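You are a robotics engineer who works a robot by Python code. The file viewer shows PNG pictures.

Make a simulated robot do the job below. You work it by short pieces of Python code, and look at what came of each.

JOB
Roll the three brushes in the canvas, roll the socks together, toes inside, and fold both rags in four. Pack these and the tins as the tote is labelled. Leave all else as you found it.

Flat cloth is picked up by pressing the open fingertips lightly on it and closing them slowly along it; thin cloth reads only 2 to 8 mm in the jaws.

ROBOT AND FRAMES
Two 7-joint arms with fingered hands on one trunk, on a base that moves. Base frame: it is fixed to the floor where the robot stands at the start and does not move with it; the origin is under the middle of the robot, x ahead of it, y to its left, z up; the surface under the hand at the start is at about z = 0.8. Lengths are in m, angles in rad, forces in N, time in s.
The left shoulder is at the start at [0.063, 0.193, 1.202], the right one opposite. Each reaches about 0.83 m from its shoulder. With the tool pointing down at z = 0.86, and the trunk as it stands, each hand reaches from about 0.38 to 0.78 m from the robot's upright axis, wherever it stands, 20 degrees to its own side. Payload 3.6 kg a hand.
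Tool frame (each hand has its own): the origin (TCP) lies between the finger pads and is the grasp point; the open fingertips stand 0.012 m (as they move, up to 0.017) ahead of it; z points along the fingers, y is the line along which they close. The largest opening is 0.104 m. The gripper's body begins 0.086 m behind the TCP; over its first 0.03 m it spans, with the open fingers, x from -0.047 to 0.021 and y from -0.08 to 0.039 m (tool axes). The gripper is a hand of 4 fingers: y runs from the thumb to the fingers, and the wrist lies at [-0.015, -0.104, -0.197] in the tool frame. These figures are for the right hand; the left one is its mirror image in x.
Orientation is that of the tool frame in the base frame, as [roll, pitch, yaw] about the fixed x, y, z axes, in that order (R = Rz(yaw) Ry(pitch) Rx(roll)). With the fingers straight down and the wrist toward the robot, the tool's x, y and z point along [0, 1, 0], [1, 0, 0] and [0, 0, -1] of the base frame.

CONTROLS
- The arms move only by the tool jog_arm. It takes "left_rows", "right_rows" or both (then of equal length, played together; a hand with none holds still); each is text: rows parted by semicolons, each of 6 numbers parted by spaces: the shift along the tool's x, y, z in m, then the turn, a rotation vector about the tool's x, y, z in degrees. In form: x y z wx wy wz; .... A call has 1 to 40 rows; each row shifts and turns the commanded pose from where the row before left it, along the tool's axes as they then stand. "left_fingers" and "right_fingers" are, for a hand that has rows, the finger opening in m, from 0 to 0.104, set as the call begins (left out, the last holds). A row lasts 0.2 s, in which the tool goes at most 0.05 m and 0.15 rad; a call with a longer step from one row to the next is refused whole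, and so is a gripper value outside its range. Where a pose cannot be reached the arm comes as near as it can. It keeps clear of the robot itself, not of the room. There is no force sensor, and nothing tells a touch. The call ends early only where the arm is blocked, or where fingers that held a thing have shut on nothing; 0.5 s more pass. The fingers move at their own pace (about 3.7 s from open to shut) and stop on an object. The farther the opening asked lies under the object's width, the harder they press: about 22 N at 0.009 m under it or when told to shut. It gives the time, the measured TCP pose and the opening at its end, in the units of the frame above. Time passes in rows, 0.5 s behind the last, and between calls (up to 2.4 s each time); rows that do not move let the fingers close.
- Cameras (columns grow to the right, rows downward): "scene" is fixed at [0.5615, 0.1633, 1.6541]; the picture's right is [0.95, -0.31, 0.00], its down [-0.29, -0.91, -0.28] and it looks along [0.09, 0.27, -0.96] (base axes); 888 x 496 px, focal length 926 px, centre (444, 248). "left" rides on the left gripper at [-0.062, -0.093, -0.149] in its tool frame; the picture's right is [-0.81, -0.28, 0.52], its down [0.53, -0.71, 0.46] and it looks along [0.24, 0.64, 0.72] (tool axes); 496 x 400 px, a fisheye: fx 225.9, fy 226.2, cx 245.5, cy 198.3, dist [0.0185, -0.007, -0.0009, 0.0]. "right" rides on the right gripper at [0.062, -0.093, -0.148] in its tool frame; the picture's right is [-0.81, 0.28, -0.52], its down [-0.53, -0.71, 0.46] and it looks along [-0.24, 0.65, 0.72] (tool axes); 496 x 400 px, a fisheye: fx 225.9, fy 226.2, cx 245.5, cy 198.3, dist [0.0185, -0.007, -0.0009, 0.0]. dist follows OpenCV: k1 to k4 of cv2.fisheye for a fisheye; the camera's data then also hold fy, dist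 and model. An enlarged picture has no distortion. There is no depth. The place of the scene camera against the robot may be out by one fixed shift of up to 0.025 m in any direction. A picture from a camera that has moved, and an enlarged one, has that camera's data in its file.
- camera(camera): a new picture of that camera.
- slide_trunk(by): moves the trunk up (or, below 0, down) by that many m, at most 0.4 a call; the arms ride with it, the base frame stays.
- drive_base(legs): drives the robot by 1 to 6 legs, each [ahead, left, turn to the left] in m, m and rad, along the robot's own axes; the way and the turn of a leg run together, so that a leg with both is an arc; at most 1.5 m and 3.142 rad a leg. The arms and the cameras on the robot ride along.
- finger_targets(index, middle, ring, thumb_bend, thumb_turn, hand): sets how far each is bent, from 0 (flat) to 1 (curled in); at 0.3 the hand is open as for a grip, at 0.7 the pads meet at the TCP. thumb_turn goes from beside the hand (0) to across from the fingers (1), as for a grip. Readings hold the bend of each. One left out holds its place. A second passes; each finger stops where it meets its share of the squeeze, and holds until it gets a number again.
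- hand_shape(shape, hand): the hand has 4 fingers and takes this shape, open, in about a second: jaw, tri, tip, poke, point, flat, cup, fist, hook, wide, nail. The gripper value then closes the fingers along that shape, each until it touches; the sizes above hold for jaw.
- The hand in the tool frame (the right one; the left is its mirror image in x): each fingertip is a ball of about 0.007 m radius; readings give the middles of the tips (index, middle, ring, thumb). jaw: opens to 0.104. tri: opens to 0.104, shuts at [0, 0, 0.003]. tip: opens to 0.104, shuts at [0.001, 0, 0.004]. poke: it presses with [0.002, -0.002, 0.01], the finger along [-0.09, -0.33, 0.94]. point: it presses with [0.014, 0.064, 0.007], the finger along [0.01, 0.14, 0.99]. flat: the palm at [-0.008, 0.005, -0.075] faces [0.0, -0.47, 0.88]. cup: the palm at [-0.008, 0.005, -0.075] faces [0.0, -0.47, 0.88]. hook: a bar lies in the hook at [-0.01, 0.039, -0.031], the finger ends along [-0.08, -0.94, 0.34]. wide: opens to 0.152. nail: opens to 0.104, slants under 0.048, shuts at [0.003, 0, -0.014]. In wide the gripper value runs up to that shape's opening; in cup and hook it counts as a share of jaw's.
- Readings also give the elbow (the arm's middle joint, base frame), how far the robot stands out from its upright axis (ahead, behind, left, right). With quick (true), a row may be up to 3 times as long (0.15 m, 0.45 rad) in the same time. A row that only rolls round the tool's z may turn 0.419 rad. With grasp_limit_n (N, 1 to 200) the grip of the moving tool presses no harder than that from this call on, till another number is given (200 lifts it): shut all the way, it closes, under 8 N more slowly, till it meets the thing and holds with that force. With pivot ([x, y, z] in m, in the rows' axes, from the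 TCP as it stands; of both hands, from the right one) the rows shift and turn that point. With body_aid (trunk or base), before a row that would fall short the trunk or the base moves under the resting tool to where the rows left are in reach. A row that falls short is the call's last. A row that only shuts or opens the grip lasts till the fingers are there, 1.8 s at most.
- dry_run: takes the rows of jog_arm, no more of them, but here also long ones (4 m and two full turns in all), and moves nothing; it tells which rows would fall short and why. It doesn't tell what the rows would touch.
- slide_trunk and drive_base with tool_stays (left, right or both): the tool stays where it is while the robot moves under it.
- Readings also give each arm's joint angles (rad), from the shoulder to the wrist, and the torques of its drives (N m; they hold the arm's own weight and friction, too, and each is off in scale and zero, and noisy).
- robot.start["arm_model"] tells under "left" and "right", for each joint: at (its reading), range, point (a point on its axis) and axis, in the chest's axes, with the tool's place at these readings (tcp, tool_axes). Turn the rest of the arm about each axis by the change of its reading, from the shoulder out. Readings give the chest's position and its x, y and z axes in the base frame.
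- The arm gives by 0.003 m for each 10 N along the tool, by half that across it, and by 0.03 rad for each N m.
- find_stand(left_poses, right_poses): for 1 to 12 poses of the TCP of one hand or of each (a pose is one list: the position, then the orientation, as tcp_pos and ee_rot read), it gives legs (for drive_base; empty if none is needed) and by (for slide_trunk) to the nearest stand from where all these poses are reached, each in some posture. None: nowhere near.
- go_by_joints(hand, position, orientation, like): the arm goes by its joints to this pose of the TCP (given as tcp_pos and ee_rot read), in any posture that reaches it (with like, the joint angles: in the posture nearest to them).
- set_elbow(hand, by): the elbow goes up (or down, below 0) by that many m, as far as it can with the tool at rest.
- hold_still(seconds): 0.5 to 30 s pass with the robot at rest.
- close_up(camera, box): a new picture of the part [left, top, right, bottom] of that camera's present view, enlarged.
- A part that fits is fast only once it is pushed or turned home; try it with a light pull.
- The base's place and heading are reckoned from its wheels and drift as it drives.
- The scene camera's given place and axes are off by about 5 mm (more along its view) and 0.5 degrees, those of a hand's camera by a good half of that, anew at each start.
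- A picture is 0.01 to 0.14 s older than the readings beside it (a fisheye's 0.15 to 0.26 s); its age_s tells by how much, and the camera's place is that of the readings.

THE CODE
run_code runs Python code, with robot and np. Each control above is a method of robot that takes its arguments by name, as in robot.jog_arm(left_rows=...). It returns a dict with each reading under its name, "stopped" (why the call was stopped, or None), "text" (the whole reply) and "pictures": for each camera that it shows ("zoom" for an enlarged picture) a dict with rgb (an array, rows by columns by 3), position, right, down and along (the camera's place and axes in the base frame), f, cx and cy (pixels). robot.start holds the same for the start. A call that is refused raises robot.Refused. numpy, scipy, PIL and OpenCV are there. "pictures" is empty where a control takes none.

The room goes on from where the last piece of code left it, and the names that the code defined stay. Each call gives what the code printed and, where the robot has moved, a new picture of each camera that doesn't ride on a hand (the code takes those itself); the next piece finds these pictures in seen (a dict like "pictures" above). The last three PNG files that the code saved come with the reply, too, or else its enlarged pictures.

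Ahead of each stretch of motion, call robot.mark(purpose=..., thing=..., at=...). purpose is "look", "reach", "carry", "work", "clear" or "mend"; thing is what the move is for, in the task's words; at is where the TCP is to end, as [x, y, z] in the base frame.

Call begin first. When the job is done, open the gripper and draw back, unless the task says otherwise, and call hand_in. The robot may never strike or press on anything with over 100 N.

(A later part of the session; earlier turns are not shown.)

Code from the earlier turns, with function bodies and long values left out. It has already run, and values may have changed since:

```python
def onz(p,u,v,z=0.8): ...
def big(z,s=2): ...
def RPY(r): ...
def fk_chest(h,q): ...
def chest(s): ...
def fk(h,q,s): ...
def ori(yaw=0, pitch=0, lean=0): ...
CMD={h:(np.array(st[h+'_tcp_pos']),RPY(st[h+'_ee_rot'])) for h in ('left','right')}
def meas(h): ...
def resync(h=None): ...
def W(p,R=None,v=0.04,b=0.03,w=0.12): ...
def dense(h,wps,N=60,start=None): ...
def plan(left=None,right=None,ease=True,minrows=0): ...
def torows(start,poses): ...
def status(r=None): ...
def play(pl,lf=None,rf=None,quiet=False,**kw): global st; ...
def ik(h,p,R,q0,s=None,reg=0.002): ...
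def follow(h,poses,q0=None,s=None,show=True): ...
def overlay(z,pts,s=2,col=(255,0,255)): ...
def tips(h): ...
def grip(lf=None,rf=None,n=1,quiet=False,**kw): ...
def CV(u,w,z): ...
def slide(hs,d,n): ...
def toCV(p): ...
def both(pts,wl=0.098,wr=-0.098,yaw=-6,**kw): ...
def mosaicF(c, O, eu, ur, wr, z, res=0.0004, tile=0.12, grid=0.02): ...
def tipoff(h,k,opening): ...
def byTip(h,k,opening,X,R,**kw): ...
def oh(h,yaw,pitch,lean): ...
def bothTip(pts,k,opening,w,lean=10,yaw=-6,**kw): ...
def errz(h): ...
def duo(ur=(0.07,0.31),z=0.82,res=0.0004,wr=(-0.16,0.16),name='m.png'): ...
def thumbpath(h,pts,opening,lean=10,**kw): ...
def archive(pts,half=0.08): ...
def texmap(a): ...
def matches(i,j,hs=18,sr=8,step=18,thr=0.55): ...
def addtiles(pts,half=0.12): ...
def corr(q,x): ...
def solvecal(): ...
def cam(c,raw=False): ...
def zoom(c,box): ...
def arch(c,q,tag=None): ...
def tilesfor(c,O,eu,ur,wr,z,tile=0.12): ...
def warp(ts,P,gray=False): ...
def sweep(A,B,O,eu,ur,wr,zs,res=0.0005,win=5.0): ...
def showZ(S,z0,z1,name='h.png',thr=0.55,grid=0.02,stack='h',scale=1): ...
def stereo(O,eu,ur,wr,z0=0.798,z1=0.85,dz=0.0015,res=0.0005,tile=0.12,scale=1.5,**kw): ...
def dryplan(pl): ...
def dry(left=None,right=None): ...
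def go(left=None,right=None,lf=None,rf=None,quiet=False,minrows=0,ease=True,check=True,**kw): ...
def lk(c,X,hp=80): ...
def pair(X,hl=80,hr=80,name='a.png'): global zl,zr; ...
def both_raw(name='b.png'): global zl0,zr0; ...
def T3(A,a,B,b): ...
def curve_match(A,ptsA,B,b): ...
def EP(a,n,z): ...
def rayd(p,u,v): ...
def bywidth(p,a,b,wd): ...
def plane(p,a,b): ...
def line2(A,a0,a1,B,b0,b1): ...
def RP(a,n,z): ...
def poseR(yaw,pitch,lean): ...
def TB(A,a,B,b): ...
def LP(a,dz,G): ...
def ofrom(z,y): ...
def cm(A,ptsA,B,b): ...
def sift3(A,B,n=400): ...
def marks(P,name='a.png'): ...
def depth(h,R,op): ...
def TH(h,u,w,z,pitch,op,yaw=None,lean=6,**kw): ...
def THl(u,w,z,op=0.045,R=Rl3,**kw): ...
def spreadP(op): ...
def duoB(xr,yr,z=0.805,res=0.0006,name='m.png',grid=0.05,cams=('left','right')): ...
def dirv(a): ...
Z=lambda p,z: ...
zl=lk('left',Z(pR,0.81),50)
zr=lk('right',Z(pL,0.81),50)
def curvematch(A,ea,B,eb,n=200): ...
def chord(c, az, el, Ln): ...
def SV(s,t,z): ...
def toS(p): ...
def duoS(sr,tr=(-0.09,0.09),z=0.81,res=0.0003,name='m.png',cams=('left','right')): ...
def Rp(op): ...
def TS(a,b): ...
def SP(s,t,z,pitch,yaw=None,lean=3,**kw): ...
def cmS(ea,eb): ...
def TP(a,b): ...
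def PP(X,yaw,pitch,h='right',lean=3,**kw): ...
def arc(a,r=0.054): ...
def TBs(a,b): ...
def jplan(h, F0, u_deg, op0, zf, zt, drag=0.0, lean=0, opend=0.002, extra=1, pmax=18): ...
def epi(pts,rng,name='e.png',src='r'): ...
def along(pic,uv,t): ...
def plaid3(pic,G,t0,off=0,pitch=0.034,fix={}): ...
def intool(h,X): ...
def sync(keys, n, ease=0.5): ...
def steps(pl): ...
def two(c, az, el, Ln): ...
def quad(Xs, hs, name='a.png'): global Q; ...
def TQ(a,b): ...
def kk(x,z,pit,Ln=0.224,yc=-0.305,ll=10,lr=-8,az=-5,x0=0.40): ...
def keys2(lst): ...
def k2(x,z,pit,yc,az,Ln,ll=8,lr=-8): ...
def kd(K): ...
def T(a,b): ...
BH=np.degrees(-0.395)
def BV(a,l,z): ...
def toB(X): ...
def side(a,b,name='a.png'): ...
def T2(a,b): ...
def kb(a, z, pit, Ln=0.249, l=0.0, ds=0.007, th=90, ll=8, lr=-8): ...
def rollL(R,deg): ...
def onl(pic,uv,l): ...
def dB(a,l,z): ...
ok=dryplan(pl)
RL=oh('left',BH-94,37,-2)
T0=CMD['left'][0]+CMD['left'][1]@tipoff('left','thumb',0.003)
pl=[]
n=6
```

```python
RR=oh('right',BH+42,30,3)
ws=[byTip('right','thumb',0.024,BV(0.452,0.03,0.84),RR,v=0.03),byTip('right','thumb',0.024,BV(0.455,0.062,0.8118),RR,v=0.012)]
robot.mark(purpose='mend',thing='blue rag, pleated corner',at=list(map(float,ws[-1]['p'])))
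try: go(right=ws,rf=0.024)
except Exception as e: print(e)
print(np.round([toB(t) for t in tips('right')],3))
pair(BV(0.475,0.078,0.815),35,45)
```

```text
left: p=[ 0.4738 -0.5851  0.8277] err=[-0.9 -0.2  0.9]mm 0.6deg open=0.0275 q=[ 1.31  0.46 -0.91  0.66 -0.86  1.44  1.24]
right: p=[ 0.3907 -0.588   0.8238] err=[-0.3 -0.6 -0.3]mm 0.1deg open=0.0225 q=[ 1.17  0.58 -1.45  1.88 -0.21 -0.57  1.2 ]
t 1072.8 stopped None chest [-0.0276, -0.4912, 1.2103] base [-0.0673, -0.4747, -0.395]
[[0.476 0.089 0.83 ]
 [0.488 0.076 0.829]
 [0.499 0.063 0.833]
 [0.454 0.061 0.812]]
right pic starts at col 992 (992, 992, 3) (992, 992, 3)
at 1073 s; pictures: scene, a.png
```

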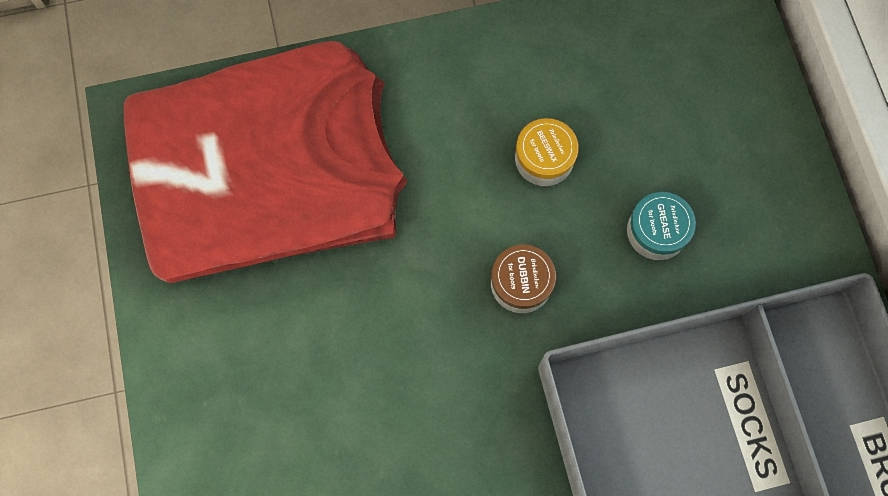

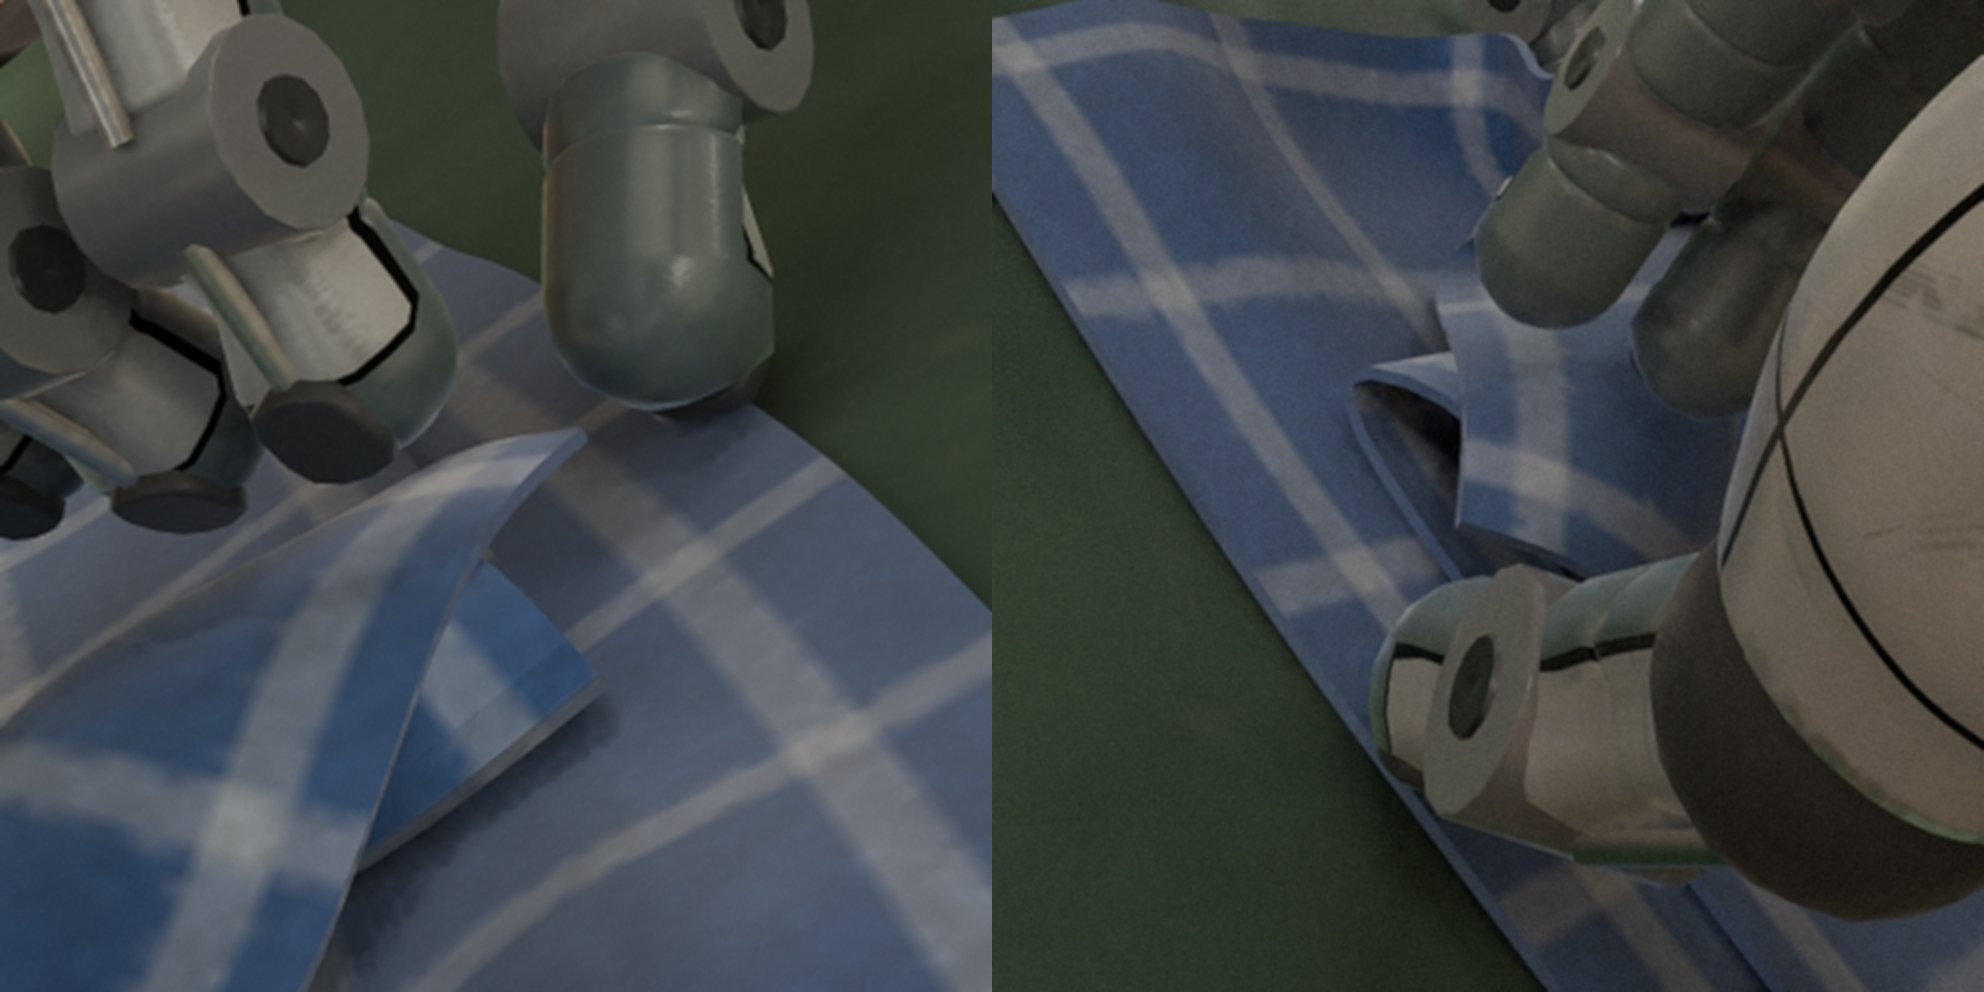

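```python
go(right=[byTip('right','thumb',0.0225,BV(0.4715,0.0755,0.8110),RR,v=0.007)],quiet=True)
pl=[]
for i in range(1,7):
    op=max(0.002,0.0225-0.0056*i); f=min(1,i/4)
    w=byTip('right','thumb',op,BV(0.4715+0.003*f,0.0755+0.002*f,0.8110+0.001*f),RR); pl.append((w['p'],RR))
zb=lk('left',BV(0.475,0.078,0.815),35)
play({'right':pl},rf=0.0,grasp_limit_n=15)
pair(BV(0.478,0.08,0.815),35,45)
side(zb,zl,'b.png')
```

```text
left: p=[ 0.4737 -0.5851  0.8276] err=[-1.  -0.2  0.8]mm 0.6deg open=0.0275 q=[ 1.31  0.46 -0.91  0.66 -0.86  1.44  1.24]
right: p=[ 0.4055 -0.584   0.8186] err=[-0.5 -0.2 -0.2]mm 0.1deg open=0.0 q=[ 1.18  0.54 -1.45  1.81 -0.2  -0.55  1.19]
t 1075.7 stopped None chest [-0.0276, -0.4912, 1.2103] base [-0.0673, -0.4747, -0.395]
right pic starts at col 992 (992, 992, 3) (992, 992, 3)
at 1076 s; pictures: scene, a.png, b.png
```

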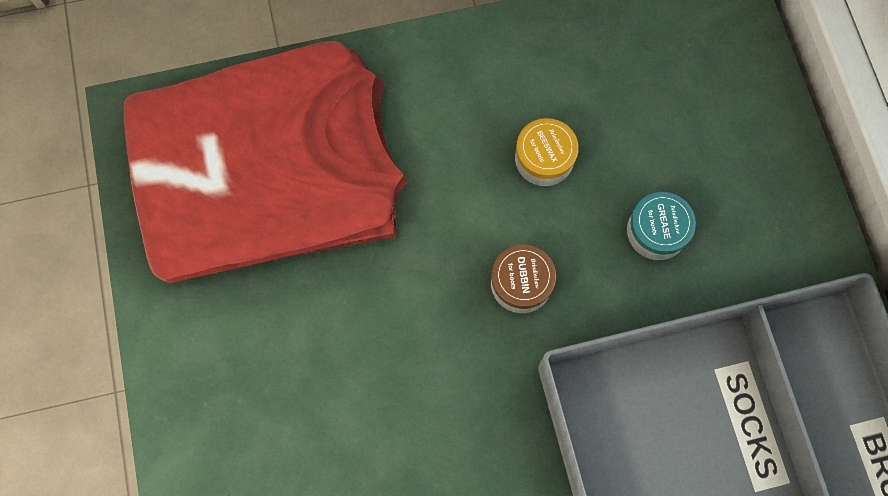

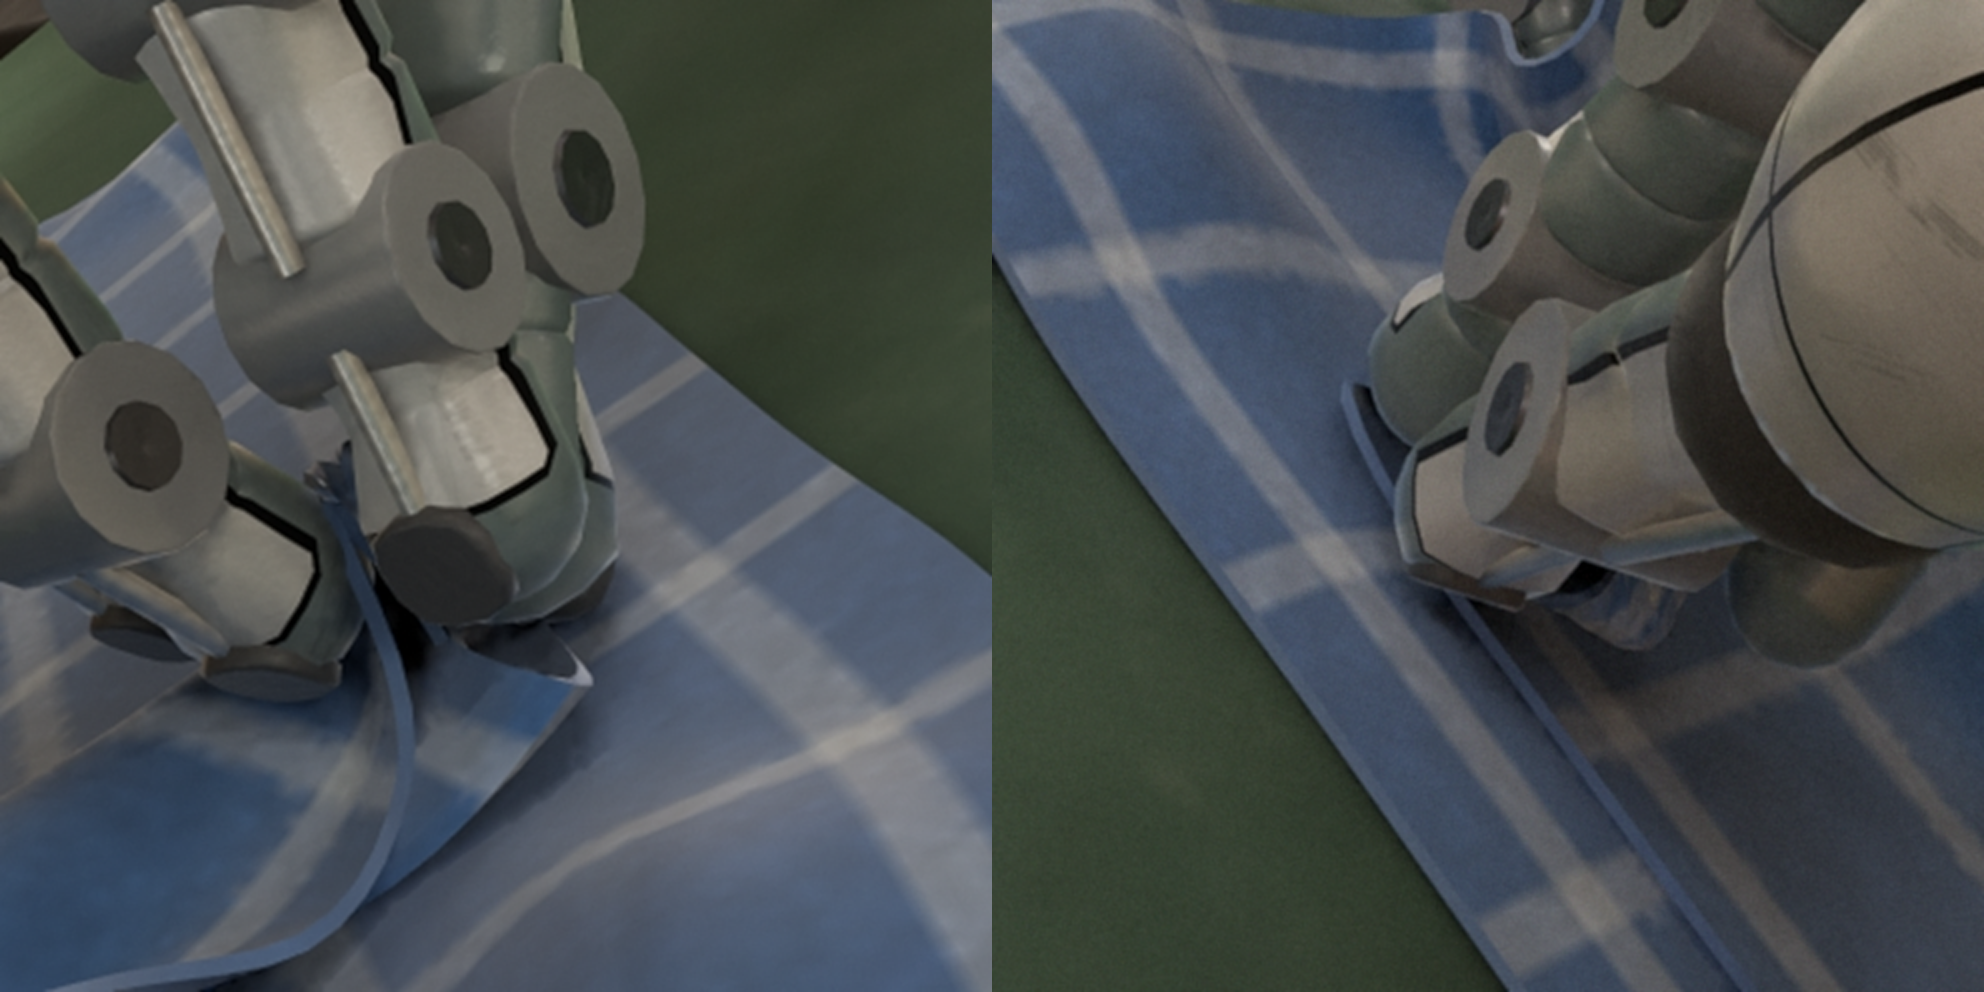

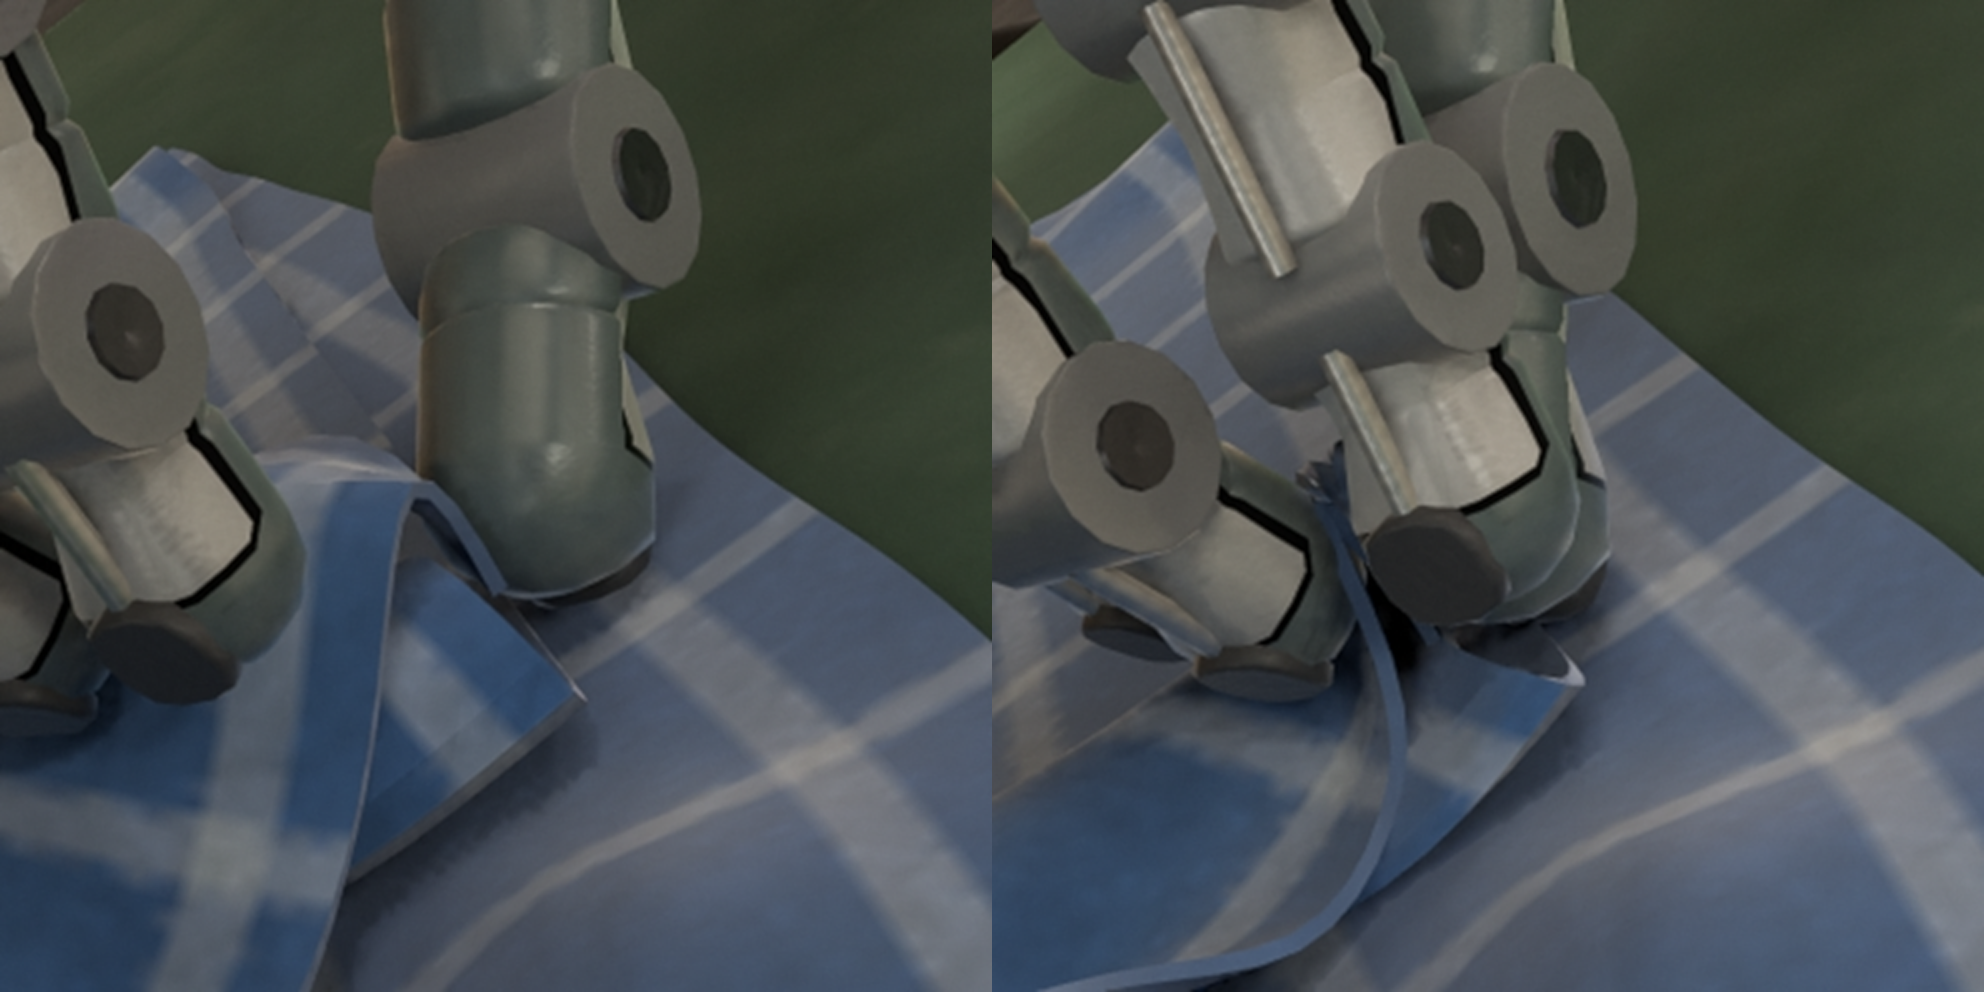

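```python
ws=[PP(BV(0.476,0.098,0.828),BH+38,30,'right',3,v=0.01),PP(BV(0.464,0.132,0.821),BH+30,30,'right',3,v=0.01)]
robot.mark(purpose='mend',thing='blue rag, pleated corner',at=list(map(float,ws[-1]['p'])))
try: go(right=ws)
except Exception as e: print(e)
pair(BV(0.49,0.11,0.81),75,75)
```

```text
left: p=[ 0.4738 -0.5852  0.8277] err=[-0.9 -0.3  0.9]mm 0.6deg open=0.0275 q=[ 1.31  0.45 -0.91  0.65 -0.86  1.44  1.23]
right: p=[ 0.4093 -0.5315  0.824 ] err=[-0.7  0.1 -0. ]mm 0.2deg open=0.0 q=[ 1.06  0.33 -1.4   1.81 -0.36 -0.9   1.24]
t 1077.7 stopped None chest [-0.0278, -0.4912, 1.211] base [-0.0673, -0.4747, -0.395]
right pic starts at col 992 (992, 992, 3) (992, 992, 3)
at 1078 s; pictures: scene, a.png
```

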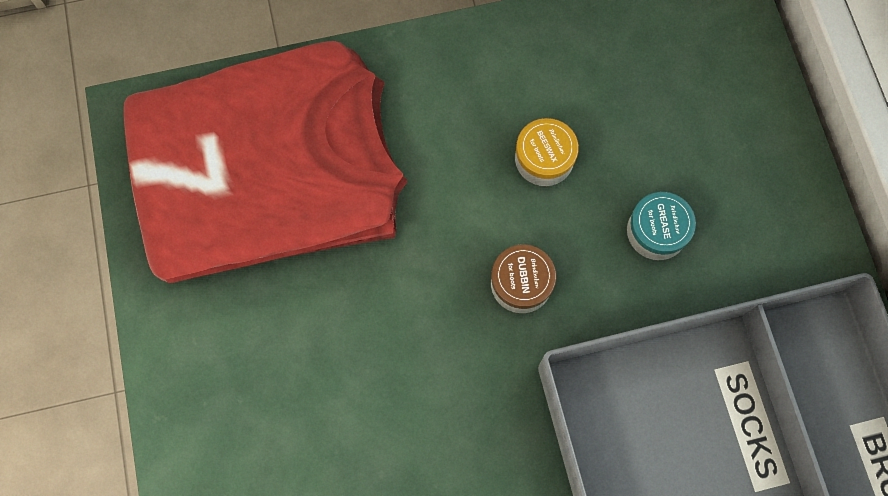

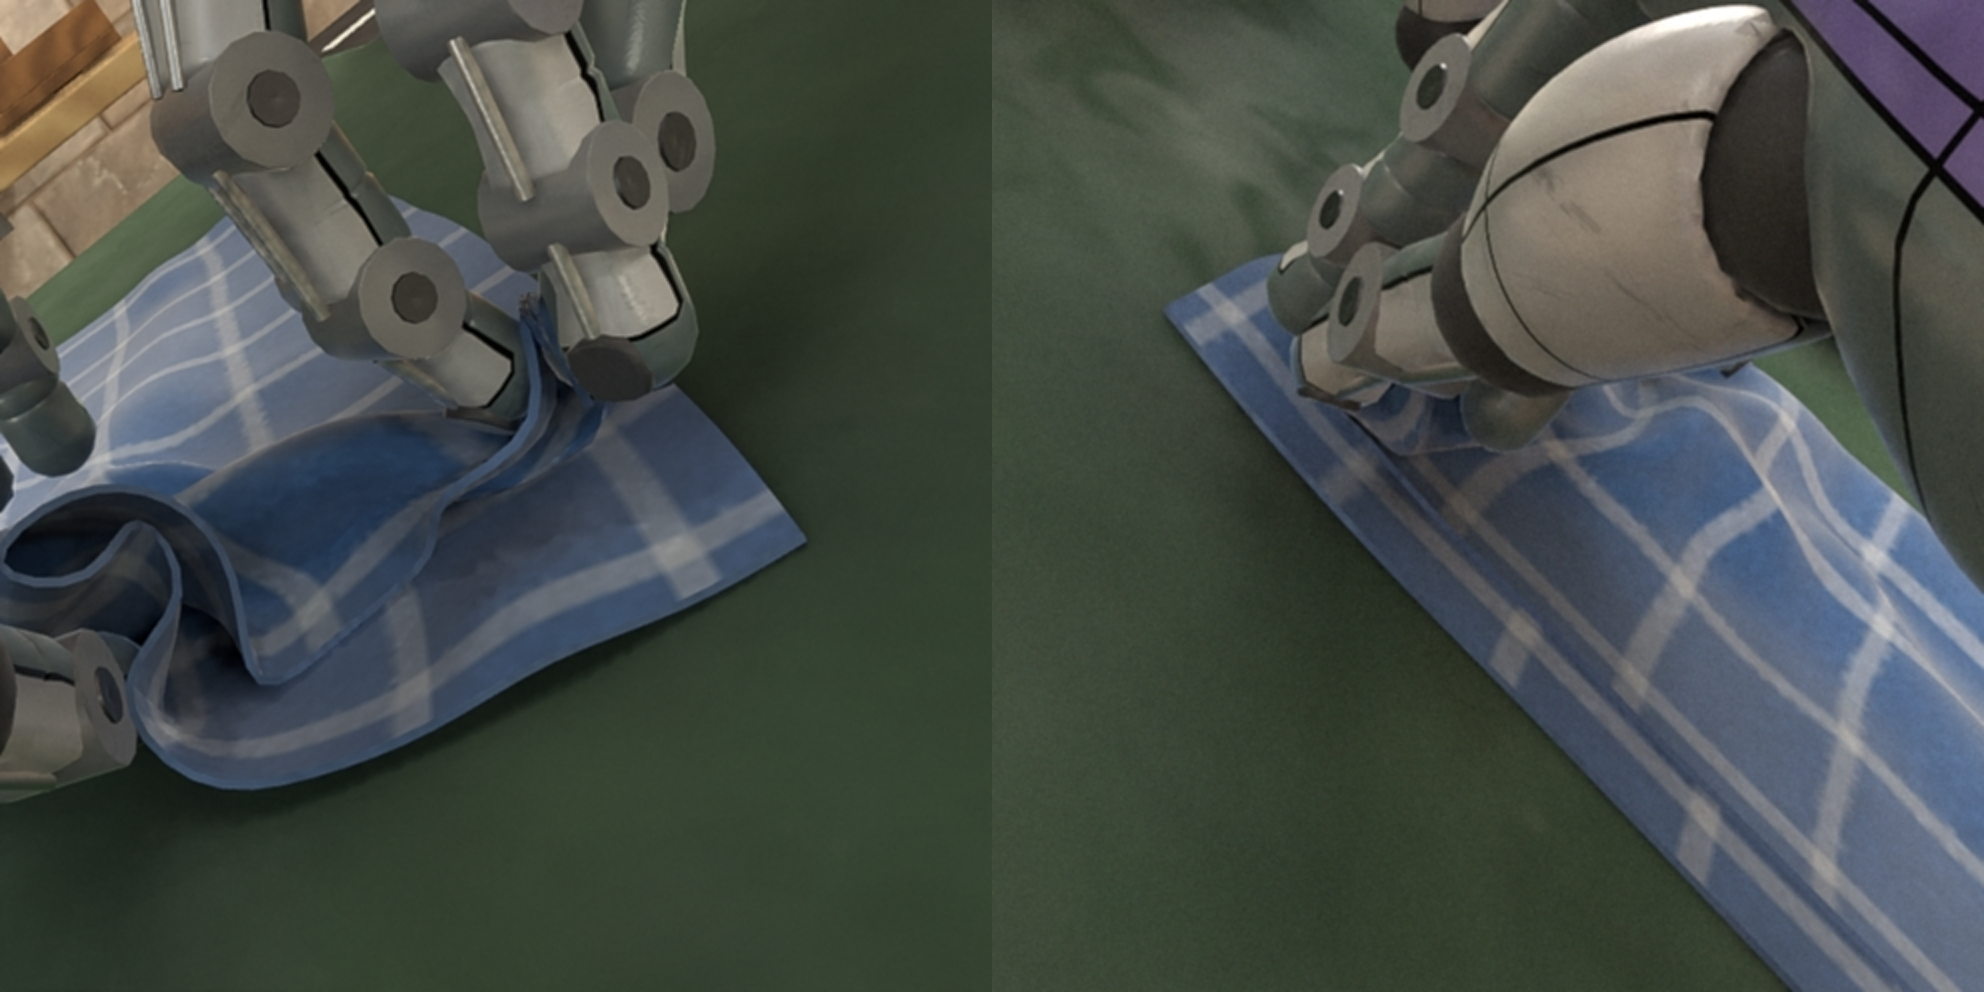

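```python
for nm,uv,z in [('b0',(1232,315),0.802),('b1',(1362,468),0.802),('b2',(1524,632),0.802),('b3',(1706,815),0.802),('t',(1470,505),0.808),('t',(1637,672),0.806),('t',(1828,862),0.805)]: print(nm,toB(onz(zr,(uv[0]-992)/2,uv[1]/2,z)))
zA=lk('right',BV(0.47,-0.03,0.805),110); zB=lk('left',BV(0.475,0.125,0.818),30); side(zA,zB)
```

```text
b0 [0.477  0.1505 0.802 ]
b1 [0.4719 0.1167 0.802 ]
b2 [0.4716 0.0825 0.802 ]
b3 [0.4715 0.048  0.802 ]
t [0.477  0.1006 0.808 ]
t [0.4798 0.0661 0.806 ]
t [0.4811 0.0302 0.805 ]
at 1078 s; pictures: a.png
```

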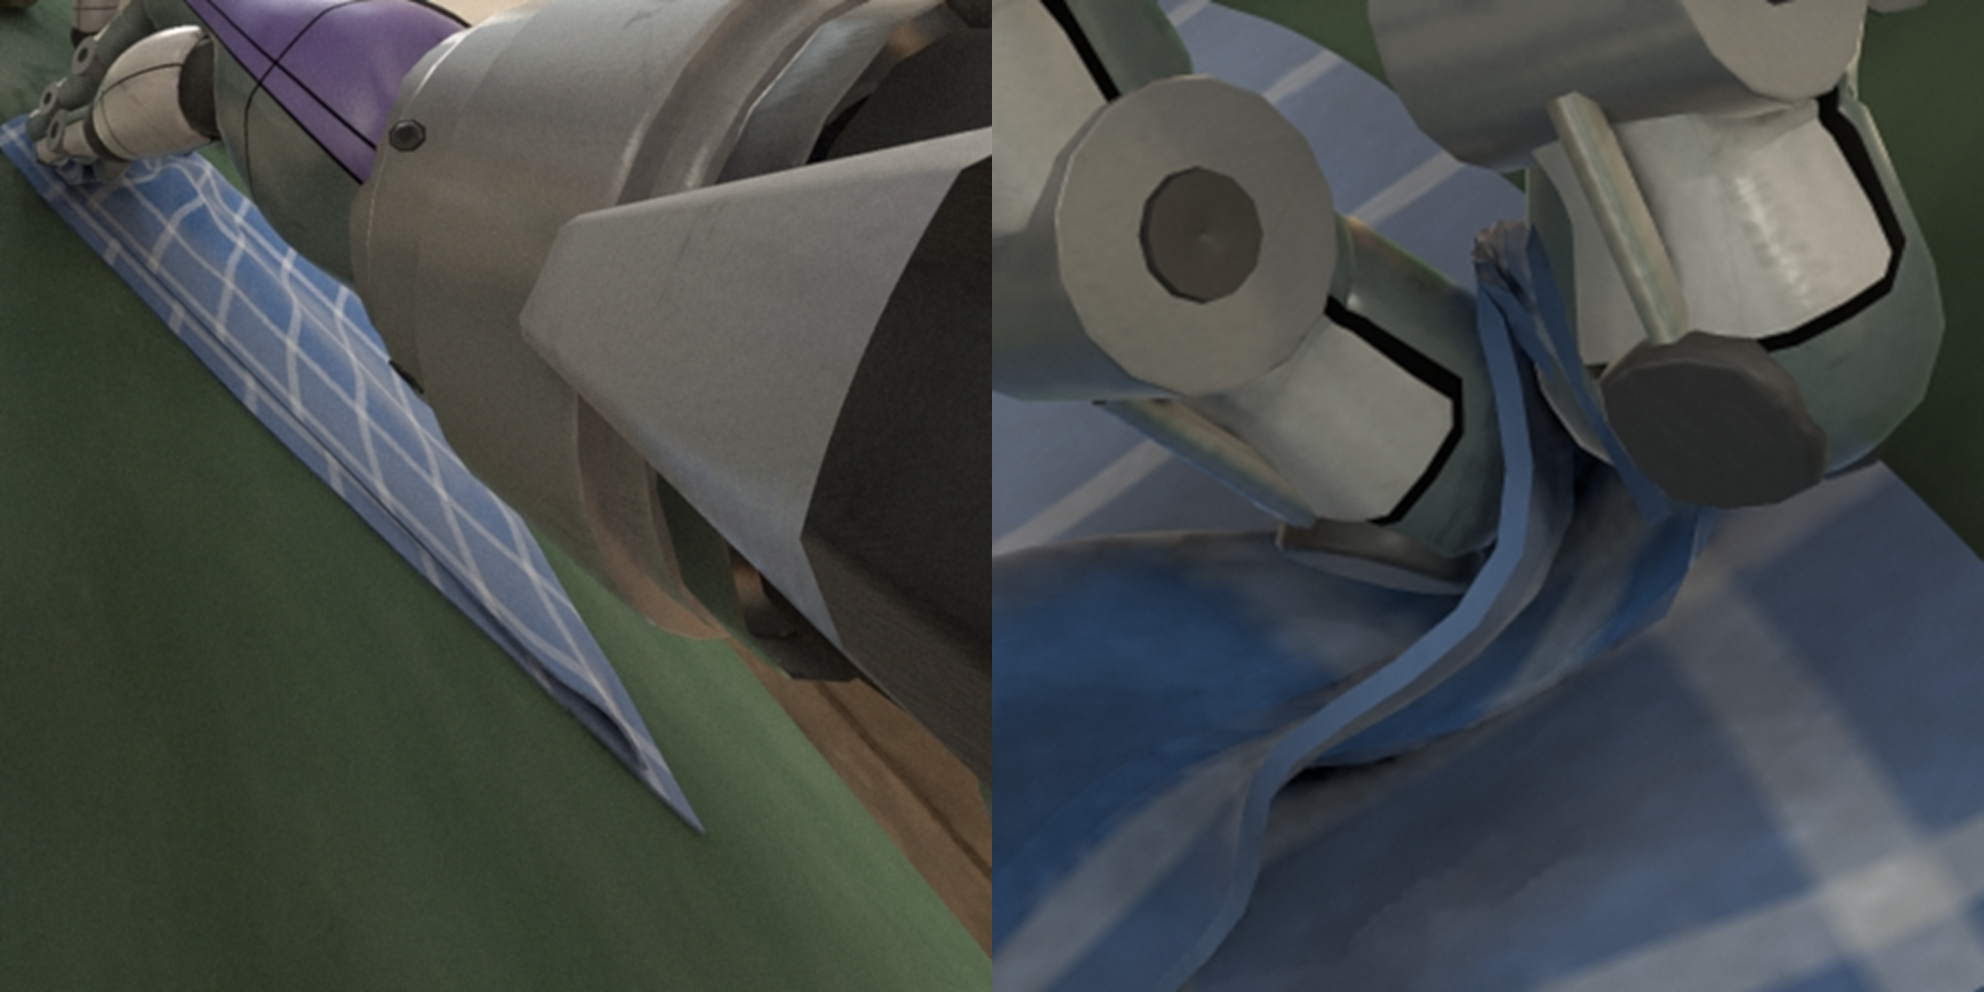

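```python
ws=[PP(BV(0.460,0.150,0.819),BH+22,32,'right',3,v=0.007)]
robot.mark(purpose='mend',thing='blue rag, pleated corner',at=list(map(float,ws[-1]['p'])))
try: go(right=ws)
except Exception as e: print(e)
pair(BV(0.49,0.10,0.81),75,85)
```

```text
left: p=[ 0.4738 -0.5852  0.8277] err=[-0.9 -0.3  0.9]mm 0.6deg open=0.0275 q=[ 1.31  0.46 -0.91  0.66 -0.86  1.44  1.24]
right: p=[ 0.4128 -0.5131  0.8229] err=[-0.2  0.1  0.9]mm 0.2deg open=0.0 q=[ 0.99  0.21 -1.4   1.75 -0.53 -1.06  1.32]
t 1079.0 stopped None chest [-0.0276, -0.4913, 1.2103] base [-0.0674, -0.4747, -0.395]
right pic starts at col 992 (992, 992, 3) (992, 992, 3)
at 1079 s; pictures: scene, a.png
```

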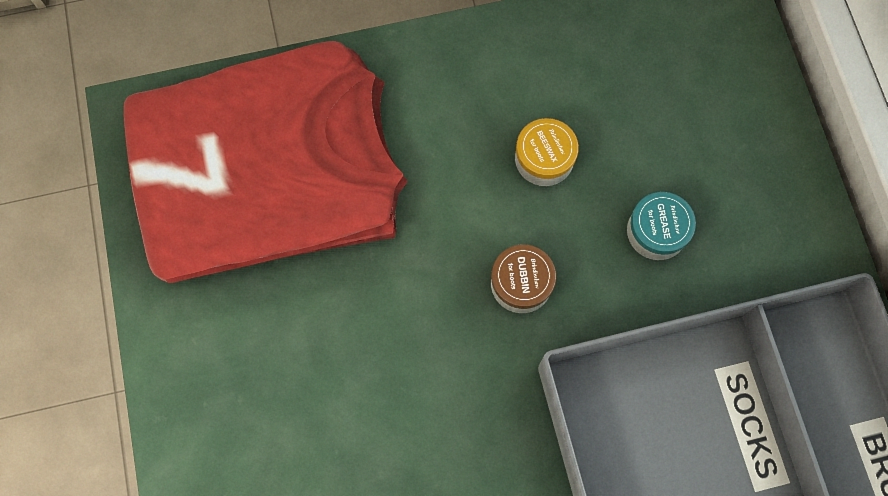

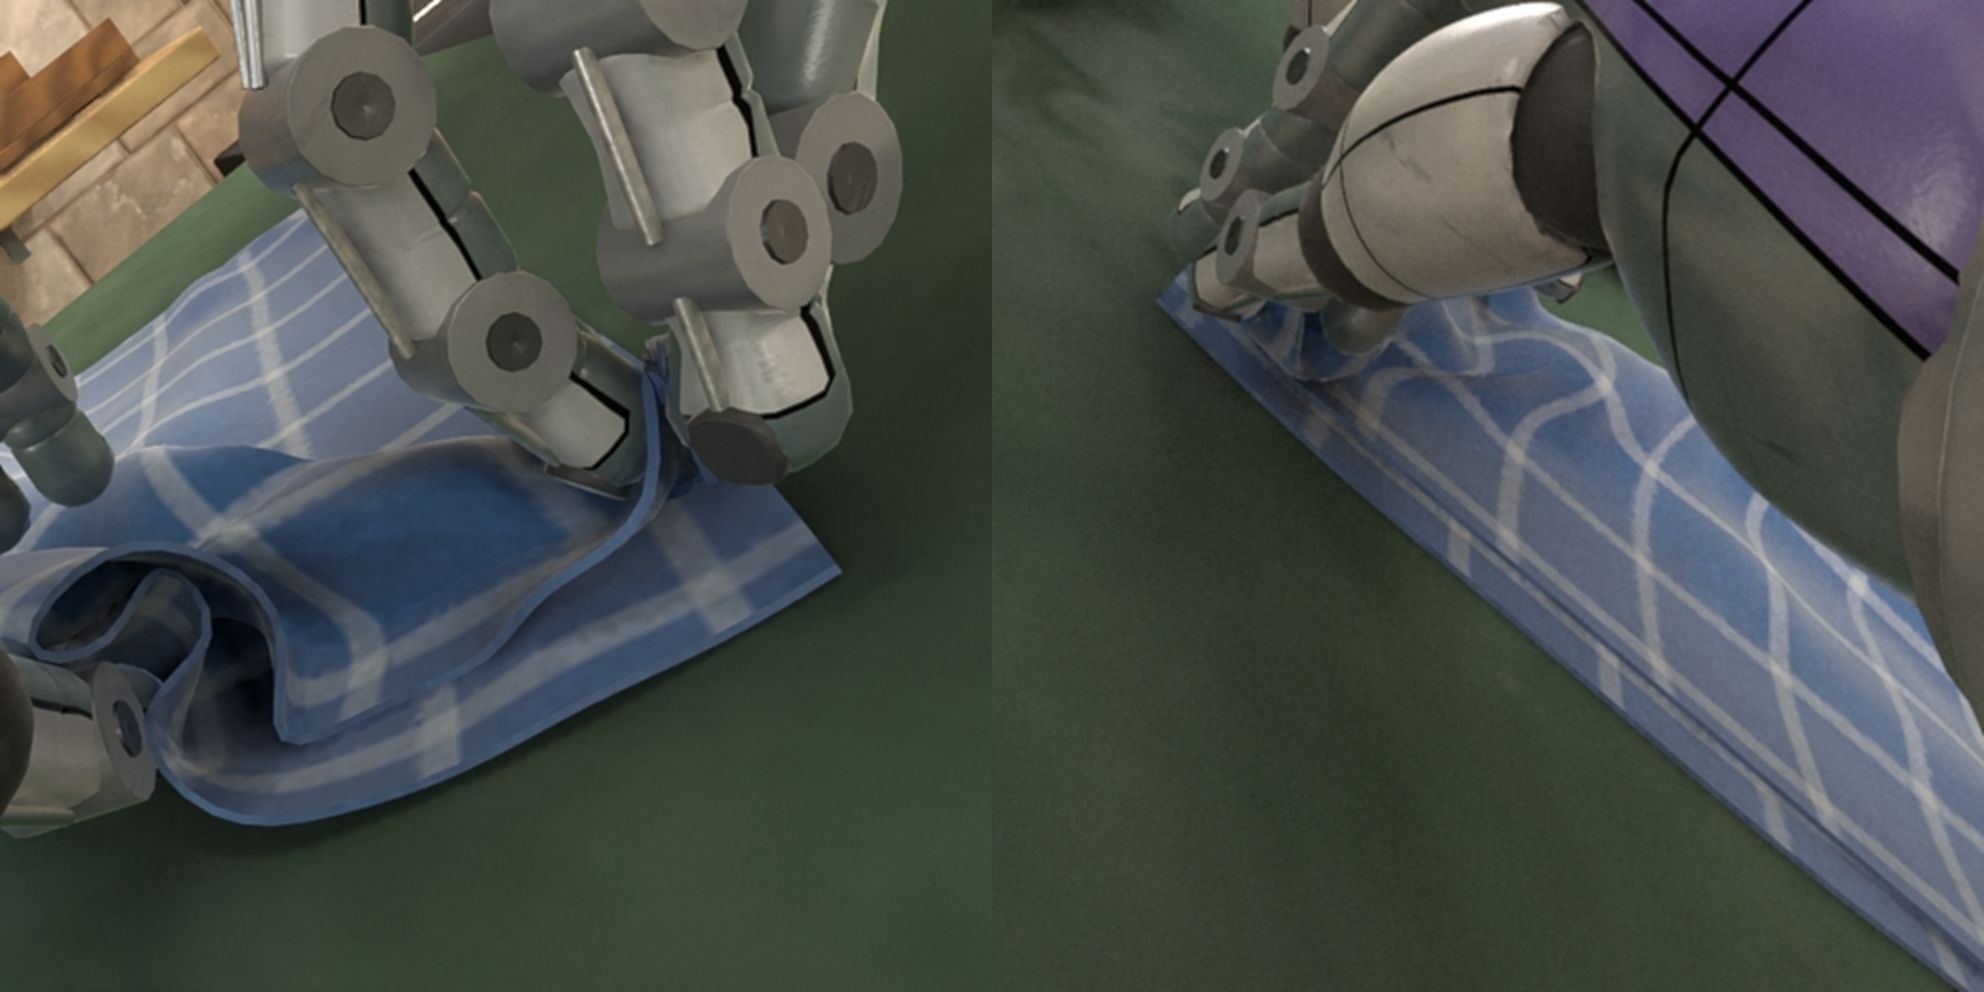

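```python
robot.mark(purpose='clear',thing='blue rag',at=list(map(float,BV(0.47,-0.10,0.91))))
p,R=CMD['right']
try: play({'right':[(p+[0,0,0.0015*i],R) for i in range(1,5)]},rf=0.017,quiet=True)
except Exception as e: print(e)
go(right=[W(p+dB(-0.022,0.0,0.022),R,v=0.015),W(BV(0.45,0.06,0.885),oh('right',BH+25,20,6)),W(BV(0.51,-0.10,0.91),oh('right',BH+25,5,10))],rf=0.022)
pair(BV(0.52,0.11,0.815),80,60)
```

```text
left: p=[ 0.4738 -0.5851  0.8276] err=[-0.9 -0.2  0.8]mm 0.7deg open=0.0275 q=[ 1.31  0.46 -0.91  0.66 -0.86  1.44  1.24]
right: p=[ 0.3648 -0.7624  0.9102] err=[-0.   0.7  0.2]mm 0.2deg open=0.0218 q=[ 1.39  0.91 -1.17  1.99  0.9  -0.92  0.7 ]
t 1083.4 stopped None chest [-0.0275, -0.4911, 1.2103] base [-0.0673, -0.4747, -0.395]
right pic starts at col 992 (992, 992, 3) (992, 992, 3)
at 1083 s; pictures: scene, a.png
```

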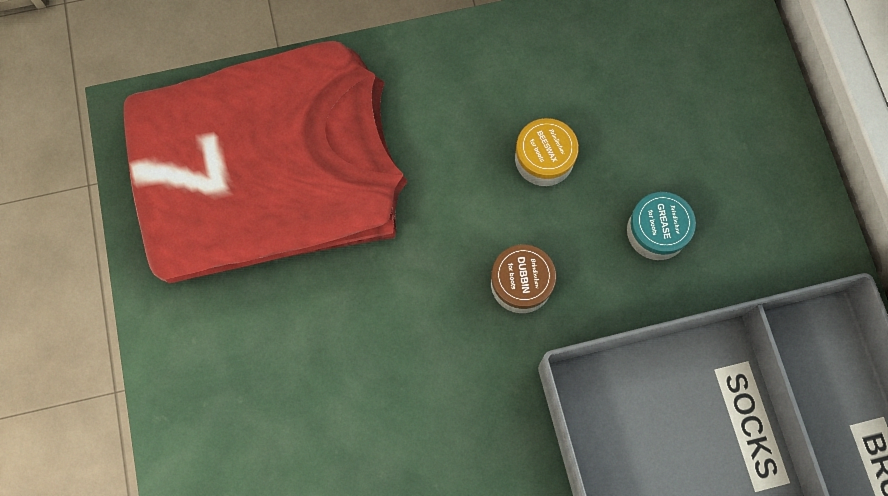

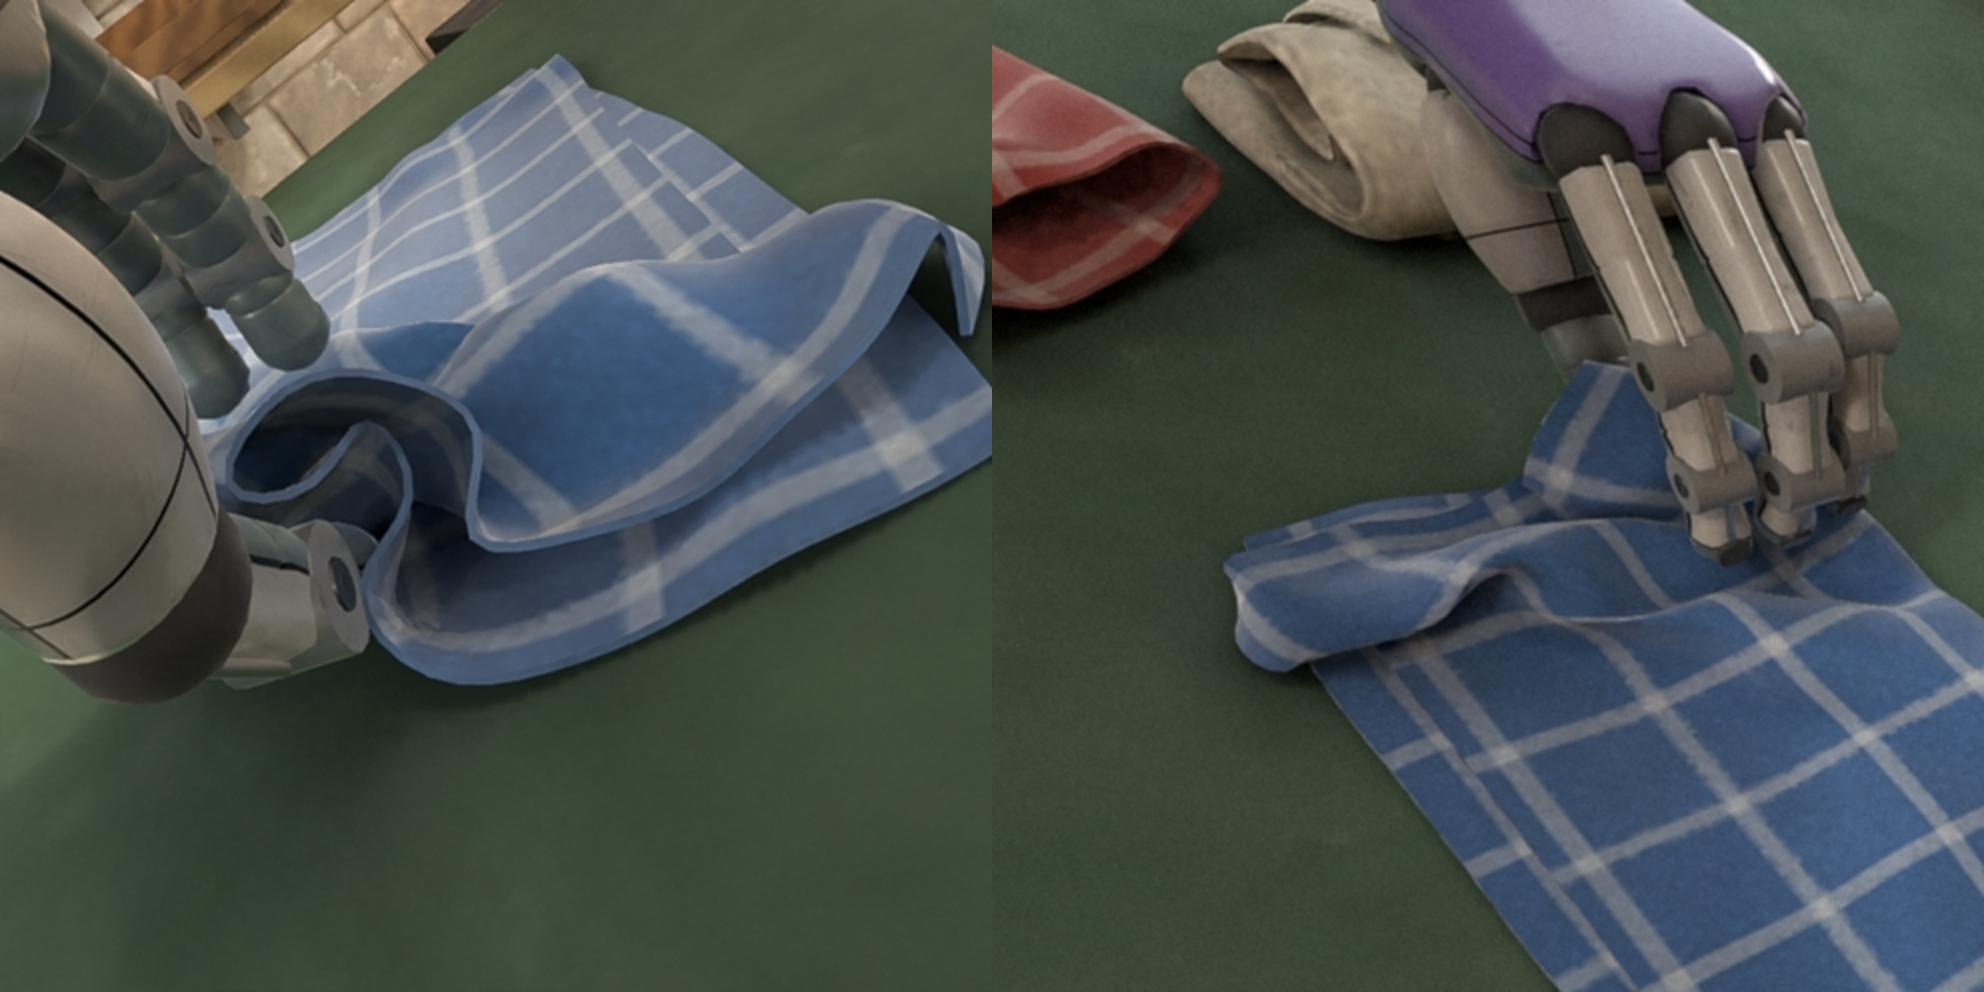

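```python
w=byTip('left','thumb',0.028,BV(0.553,0.135,0.8105),RL,v=0.005)
robot.mark(purpose='reach',thing='blue rag, end of the strip',at=list(map(float,w['p'])))
try: go(left=[w])
except Exception as e: print(e)
pair(BV(0.53,0.12,0.815),80,55)
```

```text
left: p=[ 0.4866 -0.577   0.8269] err=[-1.4 -0.6  1.1]mm 0.7deg open=0.0275 q=[ 1.37  0.4  -0.92  0.46 -0.87  1.53  1.17]
right: p=[ 0.3648 -0.7625  0.91  ] err=[-0.   0.6  0. ]mm 0.2deg open=0.0218 q=[ 1.39  0.91 -1.17  1.99  0.9  -0.92  0.7 ]
t 1084.8 stopped None chest [-0.0275, -0.4913, 1.2103] base [-0.0673, -0.4747, -0.395]
right pic starts at col 992 (992, 992, 3) (992, 992, 3)
at 1085 s; pictures: scene, a.png
```

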